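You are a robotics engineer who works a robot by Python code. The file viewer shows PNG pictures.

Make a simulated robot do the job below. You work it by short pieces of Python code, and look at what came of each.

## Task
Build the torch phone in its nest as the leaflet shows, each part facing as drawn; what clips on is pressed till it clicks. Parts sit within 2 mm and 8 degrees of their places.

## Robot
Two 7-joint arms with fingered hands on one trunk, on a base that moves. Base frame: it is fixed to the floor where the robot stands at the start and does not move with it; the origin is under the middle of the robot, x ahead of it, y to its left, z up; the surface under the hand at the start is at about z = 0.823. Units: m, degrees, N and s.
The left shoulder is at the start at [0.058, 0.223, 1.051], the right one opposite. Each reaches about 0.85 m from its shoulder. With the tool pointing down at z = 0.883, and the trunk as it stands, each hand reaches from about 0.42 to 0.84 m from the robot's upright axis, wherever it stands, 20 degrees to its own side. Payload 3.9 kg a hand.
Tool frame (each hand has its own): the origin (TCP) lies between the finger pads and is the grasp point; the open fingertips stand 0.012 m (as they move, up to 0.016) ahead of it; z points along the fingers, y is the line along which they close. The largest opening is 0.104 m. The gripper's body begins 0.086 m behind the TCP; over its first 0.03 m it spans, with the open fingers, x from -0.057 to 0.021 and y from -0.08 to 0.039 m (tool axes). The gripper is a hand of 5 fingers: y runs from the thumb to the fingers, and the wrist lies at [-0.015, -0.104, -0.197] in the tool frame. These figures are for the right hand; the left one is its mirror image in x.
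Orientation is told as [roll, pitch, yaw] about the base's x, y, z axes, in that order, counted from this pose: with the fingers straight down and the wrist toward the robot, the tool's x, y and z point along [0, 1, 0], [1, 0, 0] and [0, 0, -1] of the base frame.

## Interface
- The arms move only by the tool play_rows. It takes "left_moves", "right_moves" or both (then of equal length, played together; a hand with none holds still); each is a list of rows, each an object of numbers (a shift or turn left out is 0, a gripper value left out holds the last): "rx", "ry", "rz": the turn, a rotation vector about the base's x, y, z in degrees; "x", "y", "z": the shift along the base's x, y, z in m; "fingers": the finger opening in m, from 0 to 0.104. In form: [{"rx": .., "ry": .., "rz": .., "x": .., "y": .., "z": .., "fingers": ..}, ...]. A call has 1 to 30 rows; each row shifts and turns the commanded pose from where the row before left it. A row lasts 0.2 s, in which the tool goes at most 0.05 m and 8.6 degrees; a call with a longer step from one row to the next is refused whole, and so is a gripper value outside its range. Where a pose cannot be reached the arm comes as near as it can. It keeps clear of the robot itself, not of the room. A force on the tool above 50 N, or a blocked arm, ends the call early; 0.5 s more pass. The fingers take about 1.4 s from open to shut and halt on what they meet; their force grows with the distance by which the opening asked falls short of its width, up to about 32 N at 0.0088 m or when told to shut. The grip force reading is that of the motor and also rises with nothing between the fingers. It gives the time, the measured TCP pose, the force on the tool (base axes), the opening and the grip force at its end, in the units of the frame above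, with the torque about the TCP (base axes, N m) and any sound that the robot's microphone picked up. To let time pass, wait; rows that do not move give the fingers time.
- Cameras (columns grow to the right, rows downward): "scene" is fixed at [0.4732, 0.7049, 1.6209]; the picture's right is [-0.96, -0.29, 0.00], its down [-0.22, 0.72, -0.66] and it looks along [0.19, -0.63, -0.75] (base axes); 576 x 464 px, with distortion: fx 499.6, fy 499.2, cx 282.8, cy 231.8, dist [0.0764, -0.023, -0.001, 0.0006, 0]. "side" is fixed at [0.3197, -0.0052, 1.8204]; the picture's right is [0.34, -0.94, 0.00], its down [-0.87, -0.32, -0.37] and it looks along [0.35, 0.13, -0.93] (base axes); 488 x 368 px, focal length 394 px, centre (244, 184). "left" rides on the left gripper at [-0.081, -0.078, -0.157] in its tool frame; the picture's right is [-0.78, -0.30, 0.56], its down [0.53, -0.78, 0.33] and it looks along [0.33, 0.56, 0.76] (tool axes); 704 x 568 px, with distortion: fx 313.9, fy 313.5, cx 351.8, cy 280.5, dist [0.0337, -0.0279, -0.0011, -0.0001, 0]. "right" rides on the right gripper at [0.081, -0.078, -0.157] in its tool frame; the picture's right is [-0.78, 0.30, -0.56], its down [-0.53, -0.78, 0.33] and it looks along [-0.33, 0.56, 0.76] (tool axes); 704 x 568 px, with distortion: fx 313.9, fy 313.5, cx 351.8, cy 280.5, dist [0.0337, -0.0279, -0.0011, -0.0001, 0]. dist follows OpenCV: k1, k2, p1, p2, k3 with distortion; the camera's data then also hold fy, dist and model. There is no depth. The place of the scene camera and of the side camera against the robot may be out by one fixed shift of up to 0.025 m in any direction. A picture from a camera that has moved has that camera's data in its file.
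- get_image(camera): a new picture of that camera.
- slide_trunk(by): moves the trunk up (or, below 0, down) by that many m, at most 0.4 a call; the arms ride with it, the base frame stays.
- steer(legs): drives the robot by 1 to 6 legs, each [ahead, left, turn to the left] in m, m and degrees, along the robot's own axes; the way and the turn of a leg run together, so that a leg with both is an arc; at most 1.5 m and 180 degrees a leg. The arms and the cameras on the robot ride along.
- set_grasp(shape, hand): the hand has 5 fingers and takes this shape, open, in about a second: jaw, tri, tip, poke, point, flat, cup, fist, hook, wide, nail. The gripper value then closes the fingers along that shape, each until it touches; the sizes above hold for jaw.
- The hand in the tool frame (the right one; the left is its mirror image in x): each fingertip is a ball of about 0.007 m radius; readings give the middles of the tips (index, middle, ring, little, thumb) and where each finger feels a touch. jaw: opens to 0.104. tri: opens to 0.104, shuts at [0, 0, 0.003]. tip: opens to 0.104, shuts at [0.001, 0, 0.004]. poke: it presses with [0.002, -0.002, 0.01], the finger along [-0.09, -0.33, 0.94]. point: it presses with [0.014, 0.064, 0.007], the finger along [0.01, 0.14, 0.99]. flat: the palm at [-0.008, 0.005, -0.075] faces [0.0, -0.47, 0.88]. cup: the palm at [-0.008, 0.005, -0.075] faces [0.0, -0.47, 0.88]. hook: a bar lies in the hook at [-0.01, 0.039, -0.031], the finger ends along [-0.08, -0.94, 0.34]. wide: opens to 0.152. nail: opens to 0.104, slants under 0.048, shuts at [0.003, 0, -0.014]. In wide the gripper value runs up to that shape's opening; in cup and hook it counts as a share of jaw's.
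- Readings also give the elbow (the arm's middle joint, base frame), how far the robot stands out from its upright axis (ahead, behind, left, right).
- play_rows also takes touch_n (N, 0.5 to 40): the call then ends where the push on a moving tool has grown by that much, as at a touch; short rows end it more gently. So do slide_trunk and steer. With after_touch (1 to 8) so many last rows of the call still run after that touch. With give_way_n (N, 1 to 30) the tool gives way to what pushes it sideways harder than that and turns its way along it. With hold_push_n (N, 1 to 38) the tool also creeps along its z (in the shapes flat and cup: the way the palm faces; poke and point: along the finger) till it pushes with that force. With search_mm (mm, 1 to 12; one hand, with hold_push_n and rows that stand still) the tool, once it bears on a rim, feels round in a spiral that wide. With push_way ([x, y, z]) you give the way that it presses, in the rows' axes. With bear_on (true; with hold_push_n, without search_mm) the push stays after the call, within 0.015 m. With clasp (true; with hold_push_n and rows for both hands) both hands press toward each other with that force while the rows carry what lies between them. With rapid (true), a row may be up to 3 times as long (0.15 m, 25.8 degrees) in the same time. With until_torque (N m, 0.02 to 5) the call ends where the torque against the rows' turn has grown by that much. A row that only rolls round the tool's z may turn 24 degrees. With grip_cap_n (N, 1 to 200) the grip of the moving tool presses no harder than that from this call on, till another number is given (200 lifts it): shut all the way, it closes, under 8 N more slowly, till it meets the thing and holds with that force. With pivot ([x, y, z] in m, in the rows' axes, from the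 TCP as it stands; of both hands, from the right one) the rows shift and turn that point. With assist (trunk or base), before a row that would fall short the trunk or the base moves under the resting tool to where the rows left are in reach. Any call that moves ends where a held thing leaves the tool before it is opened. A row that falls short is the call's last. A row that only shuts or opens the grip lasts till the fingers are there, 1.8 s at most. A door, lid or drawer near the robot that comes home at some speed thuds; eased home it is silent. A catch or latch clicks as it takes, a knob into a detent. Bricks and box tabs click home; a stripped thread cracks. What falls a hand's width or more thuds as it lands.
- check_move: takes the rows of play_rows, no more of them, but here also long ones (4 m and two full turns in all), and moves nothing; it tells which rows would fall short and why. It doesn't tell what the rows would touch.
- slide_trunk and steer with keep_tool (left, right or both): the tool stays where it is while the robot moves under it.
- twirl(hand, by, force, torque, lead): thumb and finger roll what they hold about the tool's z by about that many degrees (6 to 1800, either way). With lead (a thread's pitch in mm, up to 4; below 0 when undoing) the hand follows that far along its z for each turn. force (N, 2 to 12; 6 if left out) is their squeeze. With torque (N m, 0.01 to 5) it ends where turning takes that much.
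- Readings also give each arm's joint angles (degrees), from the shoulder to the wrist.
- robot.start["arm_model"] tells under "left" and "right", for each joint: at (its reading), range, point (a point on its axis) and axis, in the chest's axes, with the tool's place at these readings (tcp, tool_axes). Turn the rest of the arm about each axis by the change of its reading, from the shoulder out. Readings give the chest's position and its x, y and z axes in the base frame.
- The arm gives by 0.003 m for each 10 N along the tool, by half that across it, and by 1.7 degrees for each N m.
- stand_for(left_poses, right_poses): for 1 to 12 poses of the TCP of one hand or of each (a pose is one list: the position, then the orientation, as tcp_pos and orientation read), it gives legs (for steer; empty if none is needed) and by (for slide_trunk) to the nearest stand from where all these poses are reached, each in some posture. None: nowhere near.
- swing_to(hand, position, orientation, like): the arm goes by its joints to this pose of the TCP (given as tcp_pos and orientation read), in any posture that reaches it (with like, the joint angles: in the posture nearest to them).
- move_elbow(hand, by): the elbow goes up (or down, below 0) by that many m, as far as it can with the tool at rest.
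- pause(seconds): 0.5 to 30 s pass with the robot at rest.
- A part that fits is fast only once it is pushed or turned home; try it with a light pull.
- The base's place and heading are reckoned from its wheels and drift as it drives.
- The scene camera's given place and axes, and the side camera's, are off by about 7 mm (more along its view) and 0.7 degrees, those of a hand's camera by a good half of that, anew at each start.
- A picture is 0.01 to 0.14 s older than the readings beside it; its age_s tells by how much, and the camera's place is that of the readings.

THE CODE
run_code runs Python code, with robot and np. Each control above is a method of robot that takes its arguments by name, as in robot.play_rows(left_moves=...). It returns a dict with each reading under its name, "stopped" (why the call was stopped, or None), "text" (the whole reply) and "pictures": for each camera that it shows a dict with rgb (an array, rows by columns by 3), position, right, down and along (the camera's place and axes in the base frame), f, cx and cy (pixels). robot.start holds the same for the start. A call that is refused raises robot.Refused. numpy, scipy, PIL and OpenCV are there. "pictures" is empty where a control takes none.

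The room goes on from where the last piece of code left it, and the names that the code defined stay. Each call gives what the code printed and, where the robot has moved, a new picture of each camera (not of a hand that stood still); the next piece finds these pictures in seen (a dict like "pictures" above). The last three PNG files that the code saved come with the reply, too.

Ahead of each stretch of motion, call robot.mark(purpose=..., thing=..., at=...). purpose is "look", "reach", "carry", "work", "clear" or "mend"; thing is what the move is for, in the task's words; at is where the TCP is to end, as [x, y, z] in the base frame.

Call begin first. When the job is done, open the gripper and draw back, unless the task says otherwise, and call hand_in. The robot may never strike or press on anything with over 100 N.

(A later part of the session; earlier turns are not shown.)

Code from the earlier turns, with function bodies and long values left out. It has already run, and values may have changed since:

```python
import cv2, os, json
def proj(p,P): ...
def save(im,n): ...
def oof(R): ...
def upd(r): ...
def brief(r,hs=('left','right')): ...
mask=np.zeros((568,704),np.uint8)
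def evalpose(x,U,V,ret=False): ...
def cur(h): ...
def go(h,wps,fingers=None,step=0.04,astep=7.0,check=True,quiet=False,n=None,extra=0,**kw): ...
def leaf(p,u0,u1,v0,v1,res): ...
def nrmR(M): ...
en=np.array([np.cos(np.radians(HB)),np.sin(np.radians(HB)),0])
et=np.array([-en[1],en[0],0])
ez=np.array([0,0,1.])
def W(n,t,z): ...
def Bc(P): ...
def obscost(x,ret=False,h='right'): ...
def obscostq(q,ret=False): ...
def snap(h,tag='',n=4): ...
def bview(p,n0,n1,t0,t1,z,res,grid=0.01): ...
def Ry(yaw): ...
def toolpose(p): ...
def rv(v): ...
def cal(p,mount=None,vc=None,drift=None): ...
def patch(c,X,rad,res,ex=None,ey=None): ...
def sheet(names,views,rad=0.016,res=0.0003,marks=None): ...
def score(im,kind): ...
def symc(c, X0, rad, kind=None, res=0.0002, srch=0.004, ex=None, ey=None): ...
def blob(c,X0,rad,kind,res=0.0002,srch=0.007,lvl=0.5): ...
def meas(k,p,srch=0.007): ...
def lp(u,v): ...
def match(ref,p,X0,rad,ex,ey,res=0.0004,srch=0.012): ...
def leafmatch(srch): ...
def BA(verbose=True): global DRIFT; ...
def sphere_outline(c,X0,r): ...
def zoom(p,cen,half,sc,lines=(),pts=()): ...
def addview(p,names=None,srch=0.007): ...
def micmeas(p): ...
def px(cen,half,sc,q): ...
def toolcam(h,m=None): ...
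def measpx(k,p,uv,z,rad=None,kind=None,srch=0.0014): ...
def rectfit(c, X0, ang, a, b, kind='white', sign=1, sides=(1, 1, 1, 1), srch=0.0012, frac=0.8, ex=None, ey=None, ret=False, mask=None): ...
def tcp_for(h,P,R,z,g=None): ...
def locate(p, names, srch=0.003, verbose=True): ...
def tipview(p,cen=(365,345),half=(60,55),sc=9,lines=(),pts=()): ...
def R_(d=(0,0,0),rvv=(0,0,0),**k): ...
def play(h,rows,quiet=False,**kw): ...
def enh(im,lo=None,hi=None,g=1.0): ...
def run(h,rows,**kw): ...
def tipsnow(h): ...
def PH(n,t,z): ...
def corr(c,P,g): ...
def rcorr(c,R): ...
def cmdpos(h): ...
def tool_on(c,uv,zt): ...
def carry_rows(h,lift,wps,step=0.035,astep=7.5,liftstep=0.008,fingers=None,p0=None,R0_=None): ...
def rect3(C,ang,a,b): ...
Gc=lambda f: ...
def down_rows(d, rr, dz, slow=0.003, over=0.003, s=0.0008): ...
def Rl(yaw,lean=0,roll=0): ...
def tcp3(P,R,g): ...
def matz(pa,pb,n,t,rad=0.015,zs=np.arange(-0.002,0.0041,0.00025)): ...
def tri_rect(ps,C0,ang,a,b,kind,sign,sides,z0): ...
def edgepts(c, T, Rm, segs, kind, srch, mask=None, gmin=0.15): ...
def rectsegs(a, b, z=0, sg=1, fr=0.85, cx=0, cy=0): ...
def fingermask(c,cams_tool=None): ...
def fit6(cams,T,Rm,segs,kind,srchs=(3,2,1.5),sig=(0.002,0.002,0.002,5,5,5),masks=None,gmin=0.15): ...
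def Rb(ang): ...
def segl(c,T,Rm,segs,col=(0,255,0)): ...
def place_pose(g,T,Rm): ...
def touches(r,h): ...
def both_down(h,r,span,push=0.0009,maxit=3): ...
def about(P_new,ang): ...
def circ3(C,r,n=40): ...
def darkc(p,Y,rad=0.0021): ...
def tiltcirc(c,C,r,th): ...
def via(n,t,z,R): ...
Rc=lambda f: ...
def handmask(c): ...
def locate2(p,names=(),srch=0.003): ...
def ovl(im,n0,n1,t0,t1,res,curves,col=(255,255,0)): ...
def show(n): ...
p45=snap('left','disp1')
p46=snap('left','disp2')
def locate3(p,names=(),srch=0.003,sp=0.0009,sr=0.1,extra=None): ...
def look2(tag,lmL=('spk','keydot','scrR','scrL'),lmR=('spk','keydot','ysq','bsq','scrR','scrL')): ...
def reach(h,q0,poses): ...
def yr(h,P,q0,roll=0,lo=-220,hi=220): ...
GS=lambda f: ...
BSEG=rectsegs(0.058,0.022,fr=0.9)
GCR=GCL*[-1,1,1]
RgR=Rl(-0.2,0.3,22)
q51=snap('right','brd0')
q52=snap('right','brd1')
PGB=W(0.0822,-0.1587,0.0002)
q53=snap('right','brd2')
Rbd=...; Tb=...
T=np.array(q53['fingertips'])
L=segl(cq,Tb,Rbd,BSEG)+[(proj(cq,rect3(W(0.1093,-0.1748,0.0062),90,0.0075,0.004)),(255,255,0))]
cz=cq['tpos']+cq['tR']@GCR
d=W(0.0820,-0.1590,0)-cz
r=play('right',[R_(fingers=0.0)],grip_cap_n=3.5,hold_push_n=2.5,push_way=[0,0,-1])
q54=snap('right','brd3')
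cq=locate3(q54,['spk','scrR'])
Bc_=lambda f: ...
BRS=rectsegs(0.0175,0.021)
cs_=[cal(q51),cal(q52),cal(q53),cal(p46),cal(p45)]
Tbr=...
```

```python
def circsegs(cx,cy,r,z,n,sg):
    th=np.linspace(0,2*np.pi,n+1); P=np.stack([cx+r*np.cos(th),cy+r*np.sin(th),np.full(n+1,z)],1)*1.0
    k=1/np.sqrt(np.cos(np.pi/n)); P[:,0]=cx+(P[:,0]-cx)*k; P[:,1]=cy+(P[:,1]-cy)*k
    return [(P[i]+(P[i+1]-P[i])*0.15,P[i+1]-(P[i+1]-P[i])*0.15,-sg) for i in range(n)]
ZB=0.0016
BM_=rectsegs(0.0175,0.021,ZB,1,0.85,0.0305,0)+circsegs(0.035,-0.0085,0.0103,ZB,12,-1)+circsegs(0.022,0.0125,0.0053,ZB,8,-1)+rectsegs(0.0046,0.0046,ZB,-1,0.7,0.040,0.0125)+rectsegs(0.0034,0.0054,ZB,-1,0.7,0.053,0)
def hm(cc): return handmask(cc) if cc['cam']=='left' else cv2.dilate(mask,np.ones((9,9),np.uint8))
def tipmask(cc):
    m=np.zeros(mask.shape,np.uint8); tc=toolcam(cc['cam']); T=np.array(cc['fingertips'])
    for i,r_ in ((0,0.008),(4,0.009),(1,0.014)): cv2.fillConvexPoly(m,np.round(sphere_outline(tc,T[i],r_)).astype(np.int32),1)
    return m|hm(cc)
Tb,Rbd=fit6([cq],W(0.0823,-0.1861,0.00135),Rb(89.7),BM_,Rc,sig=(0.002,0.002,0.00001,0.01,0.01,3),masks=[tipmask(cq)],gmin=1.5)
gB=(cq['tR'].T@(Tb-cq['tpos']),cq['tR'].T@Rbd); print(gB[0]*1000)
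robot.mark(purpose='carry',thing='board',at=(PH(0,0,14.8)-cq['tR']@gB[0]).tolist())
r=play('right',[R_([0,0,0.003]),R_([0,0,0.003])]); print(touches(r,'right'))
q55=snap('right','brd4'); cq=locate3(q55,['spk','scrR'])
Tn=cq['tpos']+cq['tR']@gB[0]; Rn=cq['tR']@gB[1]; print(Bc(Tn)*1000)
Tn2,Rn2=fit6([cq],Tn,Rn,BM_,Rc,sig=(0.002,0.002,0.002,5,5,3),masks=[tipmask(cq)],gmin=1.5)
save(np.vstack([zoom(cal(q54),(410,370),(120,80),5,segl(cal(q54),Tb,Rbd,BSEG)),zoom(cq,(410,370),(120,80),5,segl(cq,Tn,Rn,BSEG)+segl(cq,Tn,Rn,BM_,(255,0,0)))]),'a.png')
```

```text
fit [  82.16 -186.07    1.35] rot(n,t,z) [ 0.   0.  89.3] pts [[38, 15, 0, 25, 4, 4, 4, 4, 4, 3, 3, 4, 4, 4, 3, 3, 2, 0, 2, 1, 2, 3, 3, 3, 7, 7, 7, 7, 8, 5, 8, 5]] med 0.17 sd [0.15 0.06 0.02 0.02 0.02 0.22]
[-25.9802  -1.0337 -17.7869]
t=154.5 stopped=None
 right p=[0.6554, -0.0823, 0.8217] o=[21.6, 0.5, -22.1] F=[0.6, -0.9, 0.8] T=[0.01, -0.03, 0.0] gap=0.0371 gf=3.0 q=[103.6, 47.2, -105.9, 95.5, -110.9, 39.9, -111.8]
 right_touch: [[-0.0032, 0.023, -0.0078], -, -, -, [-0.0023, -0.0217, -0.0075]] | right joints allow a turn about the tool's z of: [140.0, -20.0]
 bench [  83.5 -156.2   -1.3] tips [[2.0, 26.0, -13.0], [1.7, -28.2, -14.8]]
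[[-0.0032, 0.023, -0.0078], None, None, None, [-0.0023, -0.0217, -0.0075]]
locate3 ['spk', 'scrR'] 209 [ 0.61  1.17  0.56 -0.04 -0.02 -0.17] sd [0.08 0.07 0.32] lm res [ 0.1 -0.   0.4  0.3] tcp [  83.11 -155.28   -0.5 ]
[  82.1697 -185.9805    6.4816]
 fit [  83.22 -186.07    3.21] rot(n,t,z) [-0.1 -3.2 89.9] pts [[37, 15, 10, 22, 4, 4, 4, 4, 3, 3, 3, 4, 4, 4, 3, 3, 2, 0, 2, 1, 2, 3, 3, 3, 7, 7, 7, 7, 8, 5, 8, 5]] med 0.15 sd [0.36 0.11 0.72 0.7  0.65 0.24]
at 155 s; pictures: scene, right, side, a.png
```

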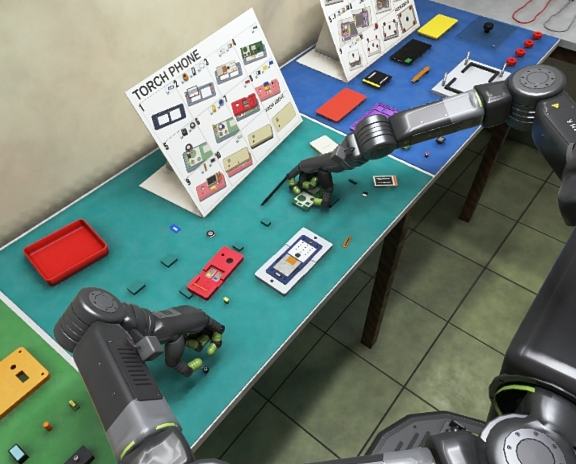

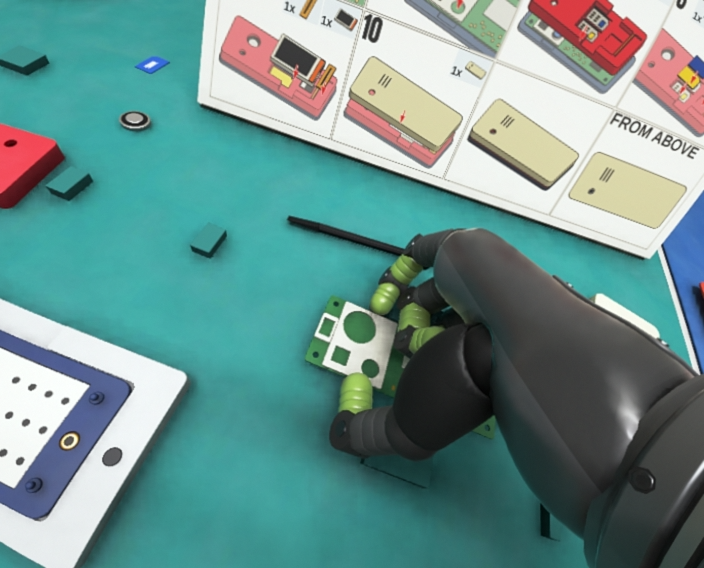

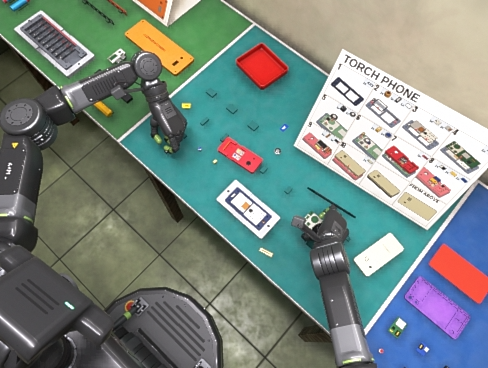

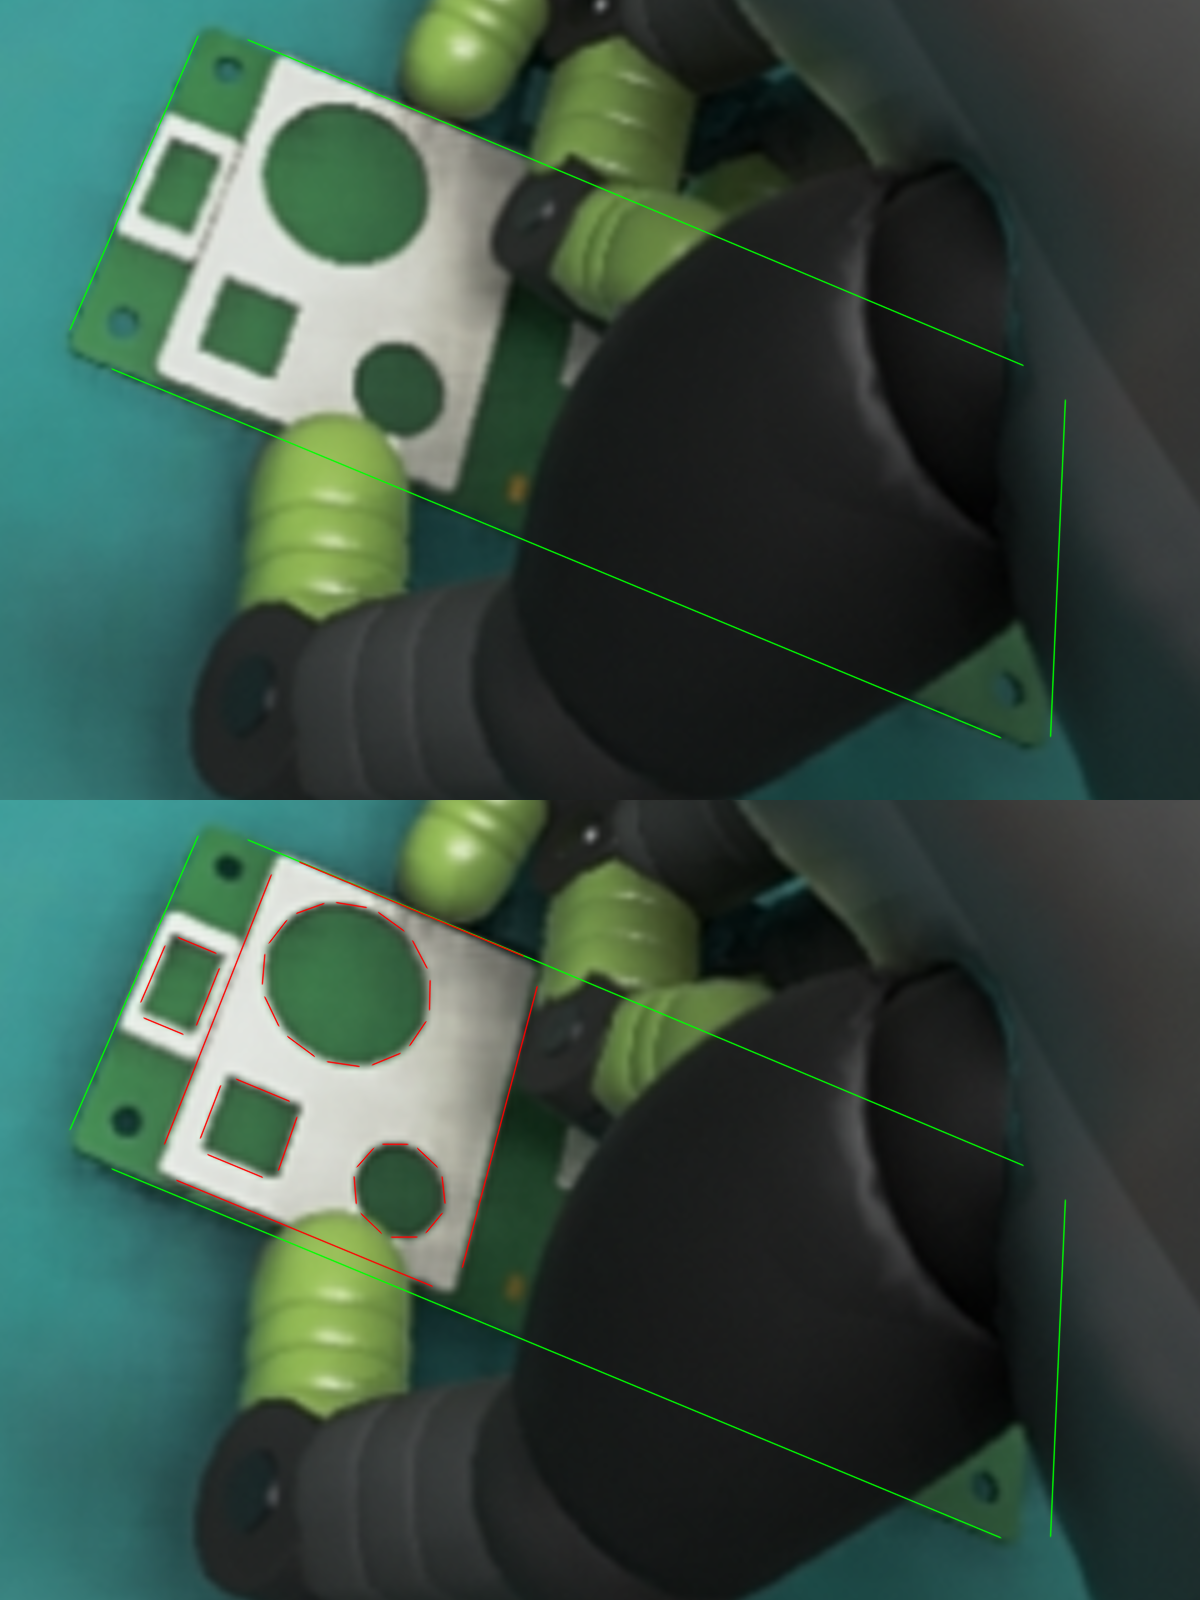

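```python
robot.mark(purpose='work',thing='board (draw it clear of the risers)',at=(cur('right')[0]+et*0.024-en*0.002-ez*0.005).tolist())
dd=et*0.024-en*0.002
r=play('right',[R_(dd*0.35+[0,0,-0.001]),R_(dd*0.45+[0,0,-0.002]),R_(dd*0.2+[0,0,-0.0018]),R_(),R_(fingers=0.045)]); print(touches(r,'right'))
q56=snap('right','brd5'); cq=locate3(q56,['spk','scrR'])
Tb,Rbd=fit6([cq],W(0.0803,-0.1621,0.00135),Rb(89.7),BM_,Rc,srchs=(4,2.5,1.5),sig=(0.002,0.002,0.00001,0.01,0.01,3),masks=[tipmask(cq)],gmin=1.5)
print('corner at',Bc(cq['tpos']+cq['tR']@GCR)*1000,oof(cq['tR']))
save(zoom(cq,(410,370),(120,80),5,segl(cq,Tb,Rbd,BSEG)+segl(cq,Tb,Rbd,BM_,(255,0,0))),'a.png')
```

```text
t=156.6 stopped=None
 right p=[0.6628, -0.0599, 0.8177] o=[21.6, 0.5, -22.1] F=[-0.4, 0.0, 0.4] T=[-0.01, 0.02, -0.01] gap=0.044 gf=0.1 q=[102.7, 44.4, -105.4, 95.8, -114.4, 40.9, -107.0]
 right joints allow a turn about the tool's z of: [130.0, -20.0]
 bench [  81.8 -132.7   -5.3] tips [[1.0, 29.4, -13.4], [1.1, -30.8, -14.3]]
[None, None, None, None, None]
locate3 ['spk', 'scrR'] 228 [ 0.18  0.89  1.03  0.02  0.15 -0.08] sd [0.06 0.04 0.22] lm res [ 0.3 -0.   0.6 -0.2] tcp [  81.64 -131.66   -3.98]
 fit [  81.39 -162.21    1.35] rot(n,t,z) [ 0.   0.  89.7] pts [[38, 18, 0, 32, 3, 4, 4, 4, 4, 3, 3, 4, 4, 4, 3, 3, 3, 3, 3, 3, 3, 3, 3, 3, 7, 7, 7, 7, 8, 5, 8, 5]] med 0.16 sd [0.14 0.06 0.02 0.02 0.02 0.22]
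corner at [  79.9205 -136.7289    1.7833] [ 21.5377   0.6259 -22.3541]
at 157 s; pictures: scene, right, side, a.png
```

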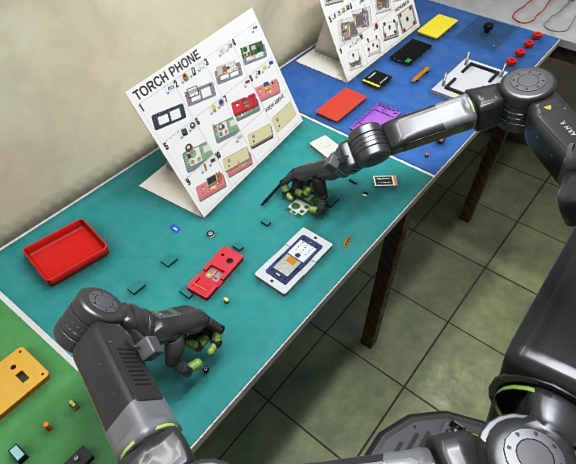

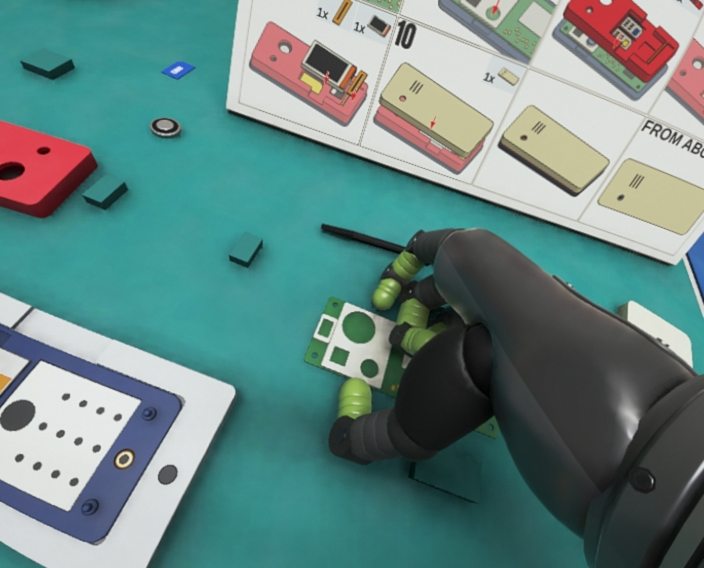

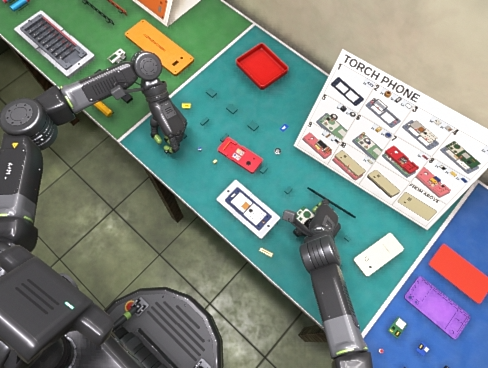

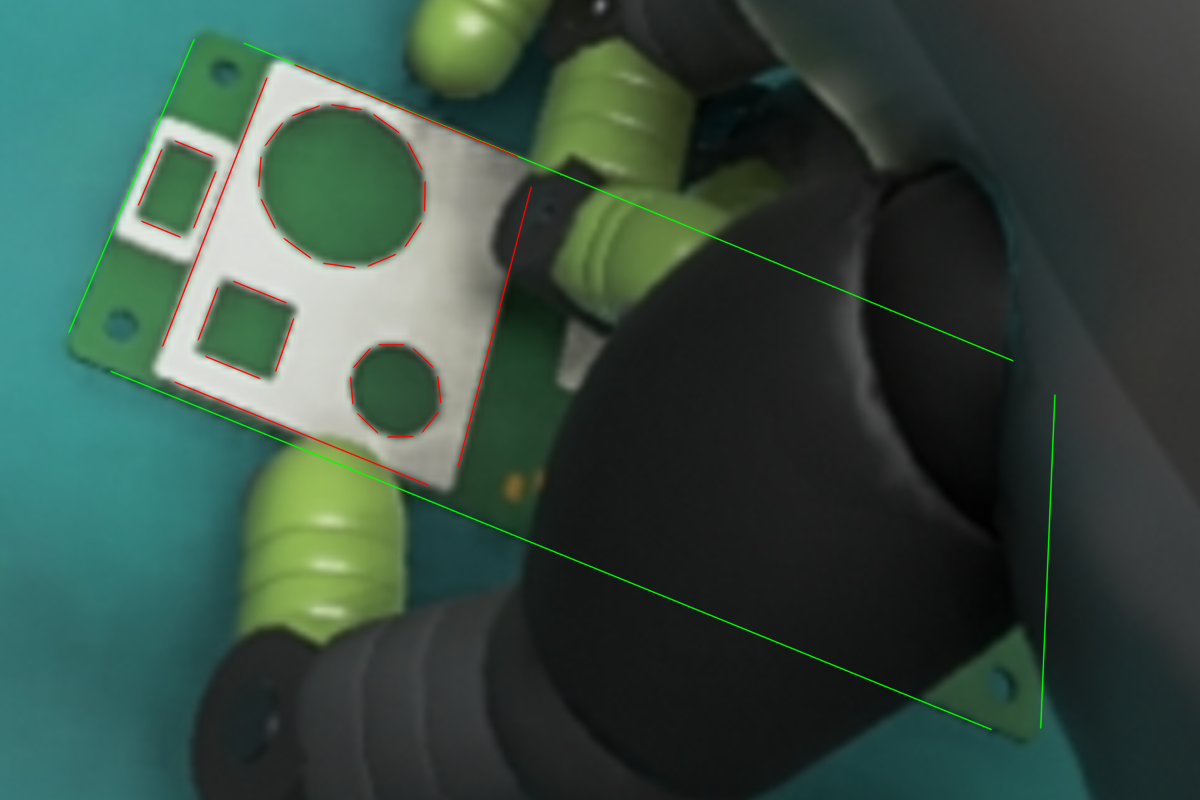

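```python
dd=et*(-0.0203)
robot.mark(purpose='reach',thing='board',at=(cur('right')[0]+dd-ez*0.0015).tolist())
r=play('right',[R_(dd*0.5),R_(dd*0.5),R_([0,0,-0.0012]),R_([0,0,-0.0007])]); print(touches(r,'right'))
r=play('right',[R_(fingers=0.0)],grip_cap_n=3.5,hold_push_n=2.5,push_way=[0,0,-1]); print(touches(r,'right'))
q57=snap('right','brd6'); cq=locate3(q57,['spk','scrR'])
Tb,Rbd=fit6([cq],Tb,Rbd,BM_,Rc,srchs=(3,2,1.5),sig=(0.002,0.002,0.00001,0.01,0.01,3),masks=[tipmask(cq)],gmin=1.5)
print('corner at',Bc(cq['tpos']+cq['tR']@GCR)*1000,oof(cq['tR']))
gB=(cq['tR'].T@(Tb-cq['tpos']),cq['tR'].T@Rbd); print(gB[0]*1000)
save(zoom(cq,(380,360),(120,80),5,segl(cq,Tb,Rbd,BSEG)+segl(cq,Tb,Rbd,BM_,(255,0,0))),'a.png')
```

```text
t=157.7 stopped=None
 right p=[0.6551, -0.0777, 0.8171] o=[21.6, 0.5, -22.1] F=[0.4, 0.3, 2.5] T=[-0.02, 0.1, -0.01] gap=0.0444 gf=0.1 q=[102.6, 47.0, -105.5, 95.7, -112.4, 39.8, -110.7]
 right_touch: [-, -, -, -, [-0.0012, -0.0246, -0.007]] | right joints allow a turn about the tool's z of: [140.0, -20.0]
 bench [  81.5 -152.1   -5.9] tips [[1.3, 29.5, -14.6], [2.4, -31.0, -15.2]]
[None, None, None, None, [-0.0012, -0.0246, -0.007]]
t=158.5 stopped=None
 right p=[0.6542, -0.0787, 0.8173] o=[21.6, 0.4, -22.5] F=[0.9, 0.3, 2.2] T=[-0.06, 0.0, -0.01] gap=0.0398 gf=3.7 q=[102.6, 47.0, -105.5, 95.7, -112.5, 39.8, -110.6]
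 right_touch: [[-0.0035, 0.0225, -0.008], -, -, -, [-0.0019, -0.0225, -0.0073]] | right joints allow a turn about the tool's z of: [140.0, -20.0]
 bench [  81.1 -153.4   -5.7] tips [[1.8, 26.5, -14.0], [1.9, -27.8, -15.2]]
[[-0.0035, 0.0225, -0.008], None, None, None, [-0.0019, -0.0225, -0.0073]]
locate3 ['spk', 'scrR'] 213 [ 0.51  0.51  0.51 -0.04 -0.07 -0.01] sd [0.08 0.07 0.3 ] lm res [ 0.1 -0.   0.4  0.3] tcp [  81.89 -152.06   -5.35]
 fit [  81.63 -162.02    1.35] rot(n,t,z) [ 0.   0.  89.7] pts [[38, 37, 38, 32, 3, 4, 4, 4, 4, 3, 3, 4, 4, 4, 4, 3, 3, 3, 3, 3, 3, 3, 3, 3, 7, 7, 7, 7, 8, 5, 8, 5]] med 0.15 sd [0.11 0.04 0.02 0.02 0.02 0.17]
corner at [  80.1248 -157.1314    0.3961] [ 21.6077   0.3452 -22.4514]
[-6.7966 -0.3042 -9.8941]
at 158 s; pictures: scene, right, side, a.png
```

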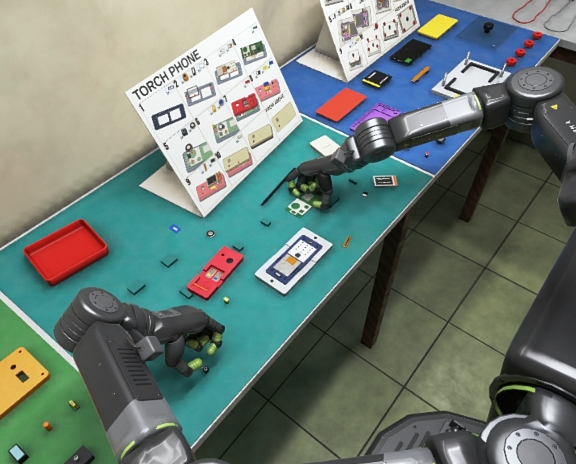

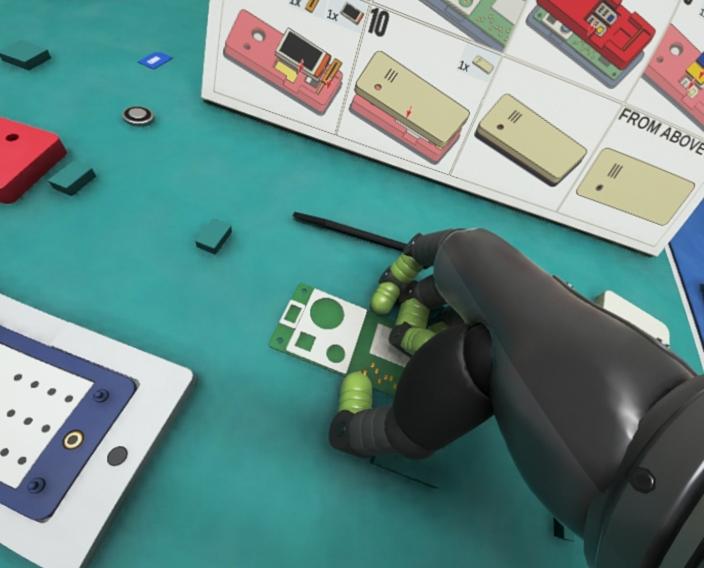

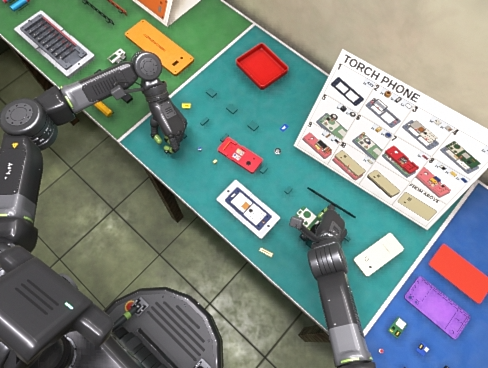

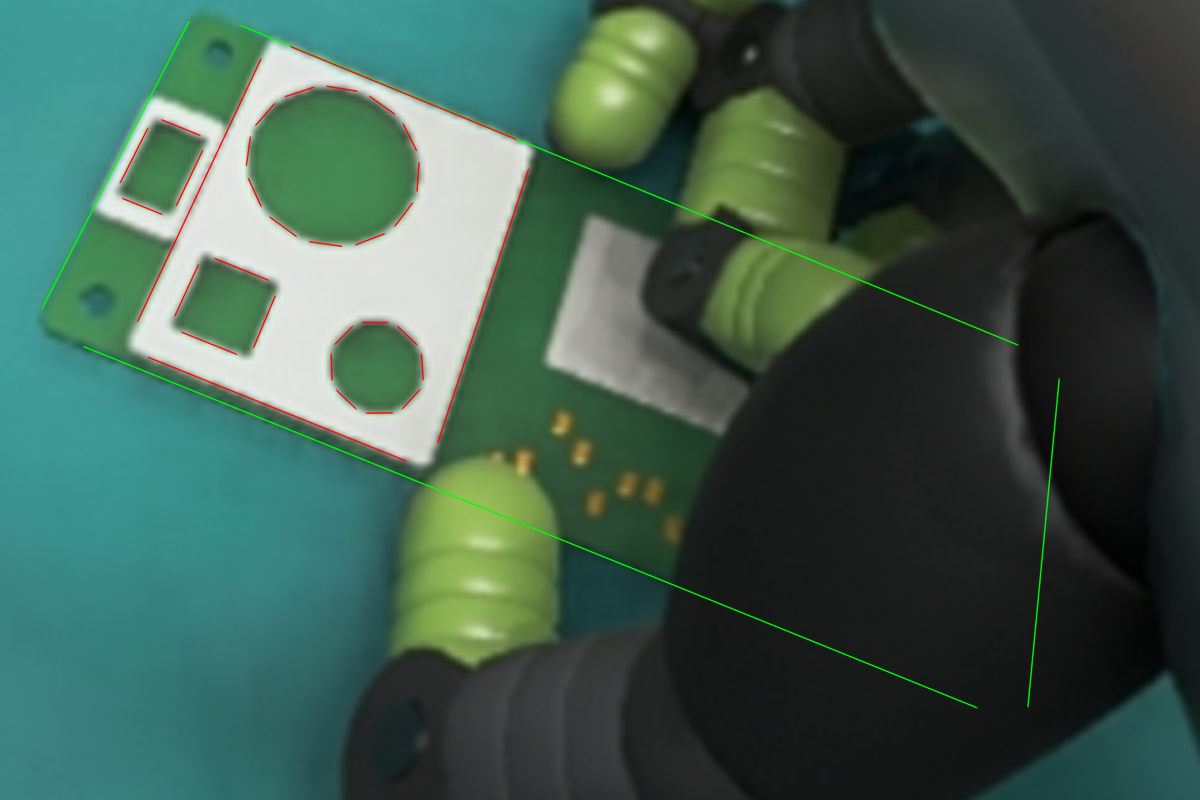

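```python
robot.mark(purpose='carry',thing='board',at=(PH(0,0,14.8)-cq['tR']@gB[0]).tolist())
r=play('right',[R_([0,0,0.004]),R_([0,0,0.006])]); print(touches(r,'right'))
q58=snap('right','brd7',n=3); cq=locate3(q58,['spk','scrR'])
Tn=cq['tpos']+cq['tR']@gB[0]; Rn=cq['tR']@gB[1]; print(Bc(Tn)*1000)
Tn2,Rn2=fit6([cq],Tn,Rn,BM_,Rc,sig=(0.002,0.002,0.002,5,5,3),masks=[tipmask(cq)],gmin=1.5)
p58=snap('left','brd7l',n=3); c=locate3(p58,['spk','scrR','scrL'])
u_=proj(c,Tn)
save(np.hstack([zoom(cq,(350,345),(90,80),5,segl(cq,Tn,Rn,BSEG)+segl(cq,Tn,Rn,BM_,(255,0,0))),zoom(c,u_,(40,40),10,segl(c,Tn,Rn,BSEG))]),'a.png')
```

```text
t=159.4 stopped=None
 right p=[0.654, -0.0768, 0.8259] o=[21.6, 0.5, -22.4] F=[0.4, 0.0, 0.6] T=[0.01, -0.01, -0.03] gap=0.0398 gf=3.3 q=[103.5, 47.2, -105.1, 96.3, -111.7, 40.8, -110.9]
 right_touch: [[-0.0028, 0.0223, -0.0087], -, -, -, [-0.0019, -0.0218, -0.0075]] | right joints allow a turn about the tool's z of: [140.0, -20.0]
 bench [  80.1 -151.7    2.9] tips [[1.8, 26.5, -14.0], [1.0, -28.1, -14.9]]
[[-0.0028, 0.0223, -0.0087], None, None, None, [-0.0019, -0.0218, -0.0075]]
locate3 ['spk', 'scrR'] 240 [ 0.15 -0.23  0.52 -0.01  0.13  0.02] sd [0.06 0.04 0.23] lm res [ 0.1 -0.   0.7 -0.1] tcp [  80.33 -151.25    3.46]
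[  80.1148 -161.2013   10.1704]
 fit [  80.81 -161.72    9.46] rot(n,t,z) [ 0.2  1.2 90.6] pts [[38, 36, 38, 32, 3, 4, 4, 4, 4, 3, 3, 3, 4, 4, 4, 3, 3, 3, 3, 3, 3, 3, 3, 3, 7, 7, 7, 7, 8, 5, 8, 5]] med 0.13 sd [0.21 0.05 0.56 0.7  0.43 0.21]
locate3 ['spk', 'scrR', 'scrL'] 137 [-0.07 -0.58  0.47  0.13  0.07  0.09] sd [0.3  0.29 0.38] lm res [-0.   0.2  0.1 -0.   0.1  0.6] tcp [-39.56 282.29  40.9 ]
at 159 s; pictures: scene, right, side, a.png
```

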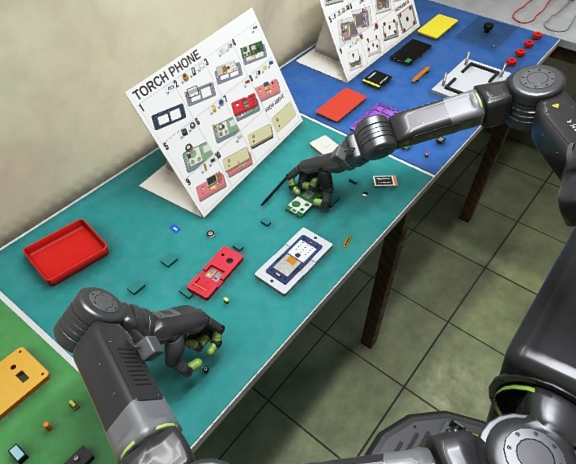

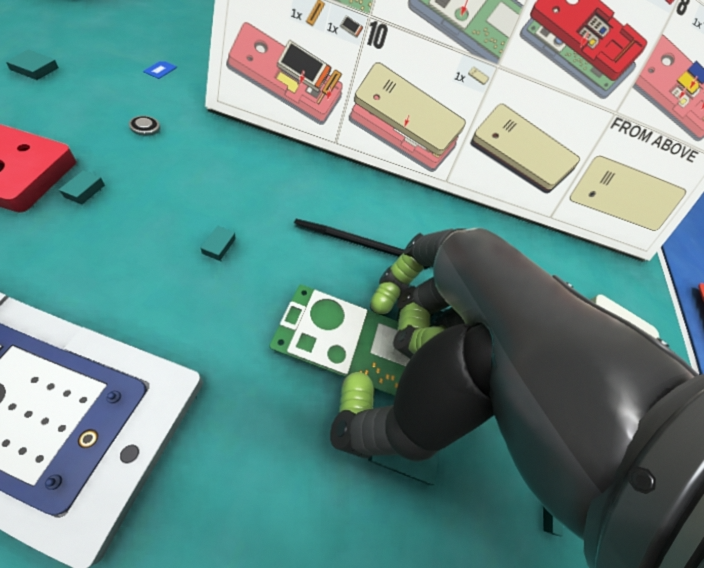

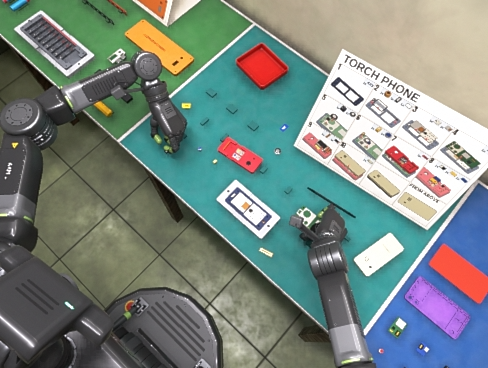

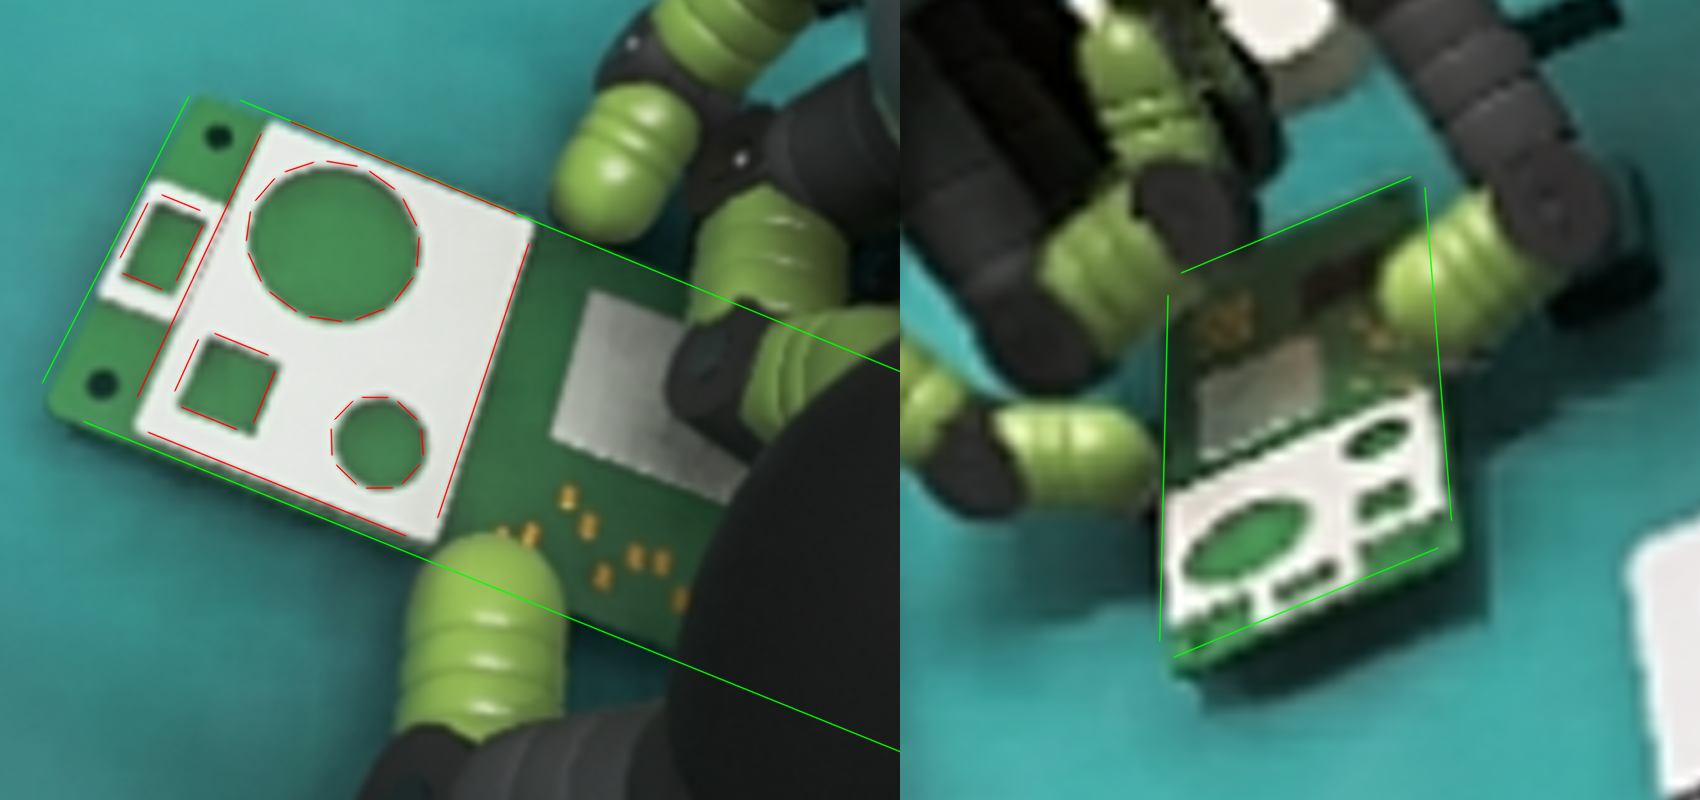

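```python
Tn2,Rn2=fit6([cq,c],Tn2,Rn2,BM_,Rc,sig=(0.002,0.002,0.002,5,5,3),masks=[tipmask(cq),np.zeros_like(mask)],gmin=1.5)
r=upd(robot.pause(seconds=0.5)); brief(r,('right',))
q59=snap('right','brd8',n=3); cq2=locate3(q59,['spk','scrR']); p59=snap('left','brd8l',n=3); c2_=locate3(p59,['spk','scrR','scrL'])
Tn3,Rn3=fit6([cq2,c2_],Tn2,Rn2,BM_,Rc,sig=(0.002,0.002,0.002,5,5,3),masks=[tipmask(cq),np.zeros_like(mask)],gmin=1.5)
save(np.hstack([zoom(cq2,(350,345),(90,80),5,segl(cq,Tn2,Rn2,BSEG)+segl(cq,Tn2,Rn2,BM_,(255,0,0))),zoom(c2_,u_,(40,40),10,segl(c,Tn2,Rn2,BSEG))]),'a.png')
```

```text
fit [  80.94 -161.73    9.11] rot(n,t,z) [ 0.1  1.1 90.6] pts [[38, 36, 38, 32, 3, 4, 4, 4, 4, 3, 3, 3, 4, 4, 4, 3, 3, 3, 3, 3, 3, 3, 3, 3, 7, 7, 7, 7, 8, 5, 8, 5], [17, 7, 16, 7, 2, 2, 2, 2, 2, 2, 2, 2, 2, 2, 2, 2, 2, 2, 2, 2, 2, 2, 2, 2, 3, 2, 3, 2, 3, 2, 3, 2]] med 0.16 sd [0.13 0.05 0.26 0.45 0.28 0.19]
t=159.9 stopped=None
 right p=[0.654, -0.077, 0.826] o=[21.6, 0.5, -22.4] F=[-0.5, 0.4, 0.0] T=[-0.03, -0.01, -0.01] gap=0.0398 gf=3.5 q=[103.5, 47.2, -105.1, 96.3, -111.6, 40.8, -110.9]
 right_touch: [[-0.0033, 0.0221, -0.0078], -, -, -, [-0.0012, -0.0219, -0.0066]]
locate3 ['spk', 'scrR'] 240 [ 0.13 -0.22  0.62 -0.01  0.13  0.01] sd [0.06 0.04 0.23] lm res [ 0.1  0.   0.7 -0.1] tcp [  80.41 -151.37    3.65]
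locate3 ['spk', 'scrR', 'scrL'] 137 [-0.05 -0.47  0.52  0.14  0.07  0.04] sd [0.3  0.29 0.38] lm res [-0.   0.3  0.1 -0.   0.1  0.7] tcp [-39.53 282.37  40.85]
 fit [  80.96 -161.85    9.4 ] rot(n,t,z) [ 0.2  1.  90.6] pts [[38, 36, 38, 32, 3, 4, 4, 4, 4, 3, 3, 3, 4, 4, 4, 3, 3, 3, 3, 3, 3, 3, 3, 3, 7, 7, 7, 7, 8, 5, 8, 5], [17, 6, 16, 7, 2, 2, 2, 2, 2, 2, 2, 2, 2, 2, 2, 2, 2, 2, 2, 2, 2, 2, 2, 2, 3, 2, 3, 2, 3, 2, 3, 2]] med 0.15 sd [0.12 0.04 0.26 0.46 0.29 0.19]
at 160 s; pictures: scene, side, a.png
```

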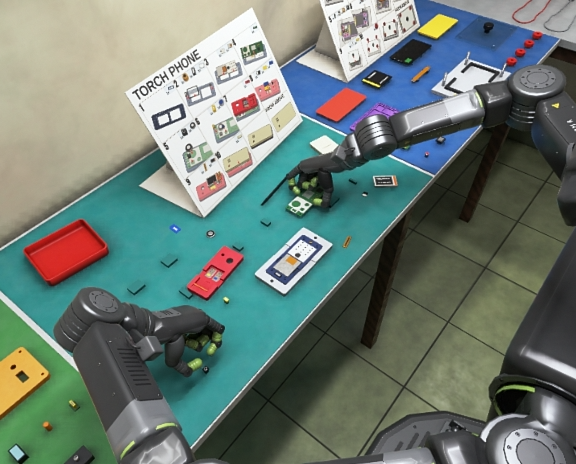

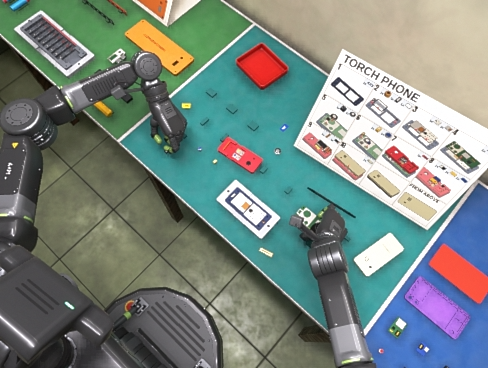

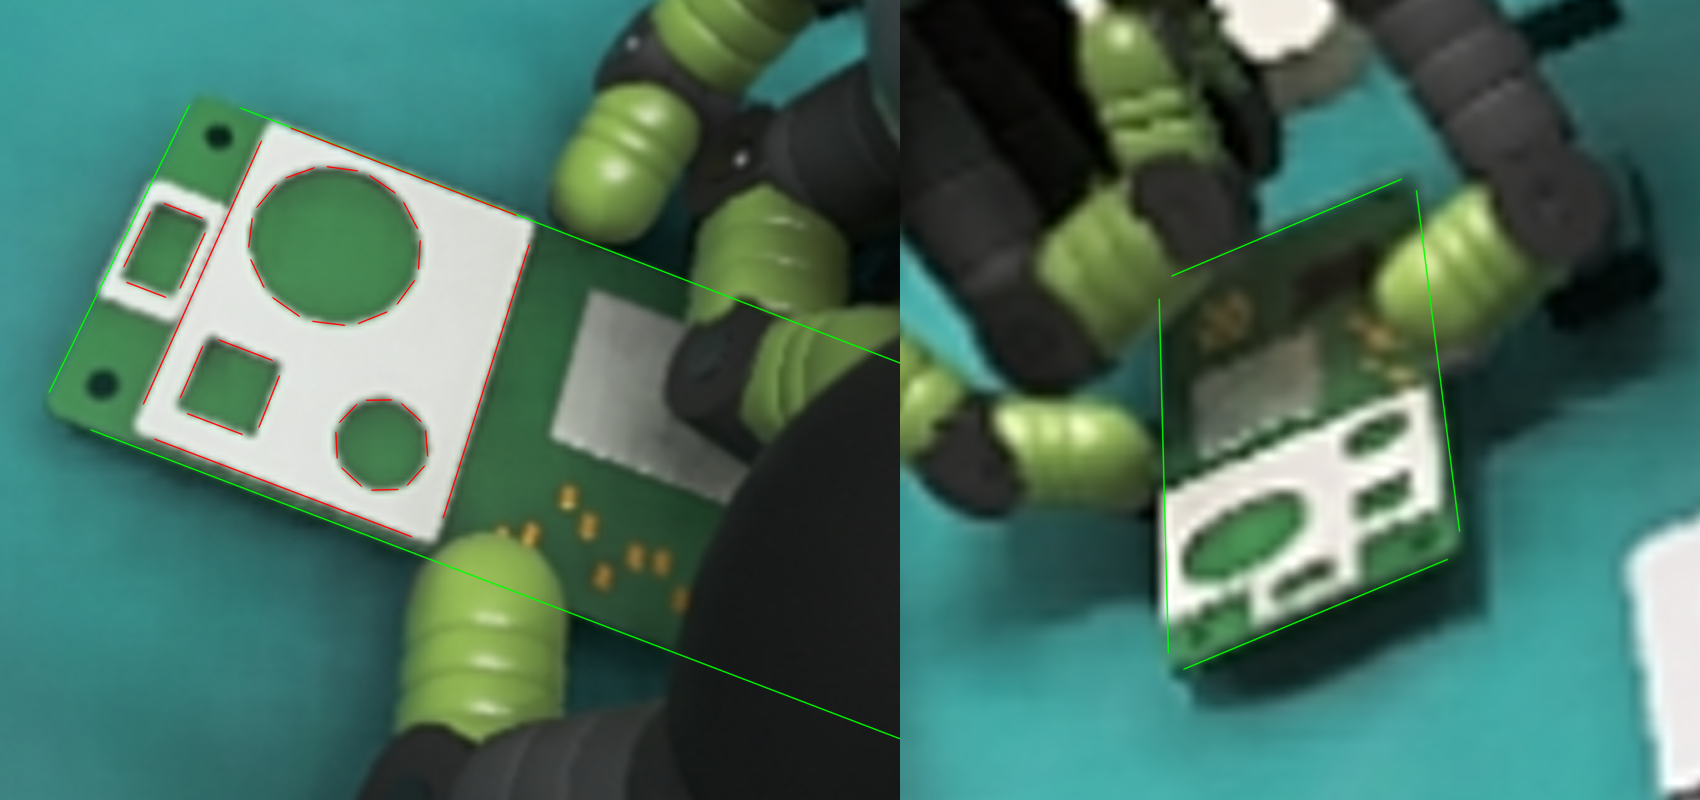

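```python
cq=cq2; Tm=(Tn2+Tn3)/2
gB=(cq['tR'].T@(Tm-cq['tpos']),cq['tR'].T@Rn3)
PBRD=W(-0.0048,-0.0010,0.0148)
tp,tR=place_pose(gB,PBRD+[0,0,0.0052],Rb(90.1))
rows=carry_rows('right',0.0,[(cq['tpos']+(tp-cq['tpos'])*0.12*np.array([1,1,0])+[0,0,0.016],tR),(tp+(cq['tpos']-tp)*0.1*np.array([1,1,0])+[0,0,0.004],tR),(tp,tR)],p0=cq['tpos'],R0_=cq['tR'],step=0.025)
print(len(rows),Bc(tp)*1000)
r=run('right',rows); print(touches(r,'right'))
q60=snap('right','brd9',n=3); cq=locate3(q60,['spk','scrR','scrL','ysq','bsq']); p60=snap('left','brd9l',n=3); c=locate3(p60,['spk','scrR','scrL'])
Tn=cq['tpos']+cq['tR']@gB[0]; Rn=cq['tR']@gB[1]; print(Bc(Tn)*1000)
Tn2,Rn2=fit6([cq,c],Tn,Rn,BM_,Rc,sig=(0.002,0.002,0.002,5,5,3),masks=[tipmask(cq),np.zeros_like(mask)],gmin=1.5)
u_=proj(c,Tn)
save(np.hstack([zoom(cq,(330,345),(90,80),5,segl(cq,Tn2,Rn2,BSEG)+segl(cq,Tn2,Rn2,BM_,(255,0,0))),zoom(c,u_,(50,50),8,segl(c,Tn2,Rn2,BSEG))]),'a.png')
```

```text
9 [-5.2427  9.5188 14.5673]
t=162.8 stopped=None
 right p=[0.6371, 0.1051, 0.837] o=[22.8, 0.7, -22.3] F=[-0.9, -0.2, -0.3] T=[-0.04, -0.01, 0.02] gap=0.0398 gf=3.2 q=[101.6, 30.7, -101.0, 110.2, -130.1, 58.0, -77.6]
 right_touch: [[-0.0022, 0.022, -0.0076], -, -, -, [-0.002, -0.0216, -0.0071]] | right joints allow a turn about the tool's z of: [300.0, -50.0]
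 bench [-5.1  9.9 14. ] tips [[1.8, 26.5, -14.0], [1.0, -28.1, -14.9]]
[[-0.0022, 0.022, -0.0076], None, None, None, [-0.002, -0.0216, -0.0071]]
locate3 ['spk', 'scrL', 'ysq', 'bsq'] 234 [ 1.2  -0.76  0.57  0.01  0.07 -0.01] sd [0.04 0.04 0.09] lm res [-0.   0.  -0.   0.1  0.  -0.   0.1 -0.1] tcp [-3.48  9.32 14.57]
locate3 ['spk', 'scrL'] 89 [-0.14 -0.12  0.29  0.02  0.09  0.16] sd [0.4  0.32 0.41] lm res [-0.   0.2  0.2  0.7] tcp [-39.99 282.65  39.97]
[-2.9244 -1.2141 19.9511]
 fit [-3.19 -1.26 21.  ] rot(n,t,z) [ 0.9  1.6 90.5] pts [[38, 36, 38, 19, 3, 4, 4, 4, 4, 3, 3, 3, 4, 4, 4, 3, 3, 3, 3, 3, 3, 3, 3, 3, 7, 7, 7, 7, 8, 5, 8, 5], [21, 10, 20, 10, 2, 2, 2, 2, 2, 2, 2, 2, 2, 2, 2, 2, 2, 2, 2, 2, 2, 2, 2, 2, 3, 2, 3, 2, 4, 2, 4, 2]] med 0.15 sd [0.12 0.04 0.21 0.35 0.34 0.17]
at 163 s; pictures: scene, right, side, a.png
```

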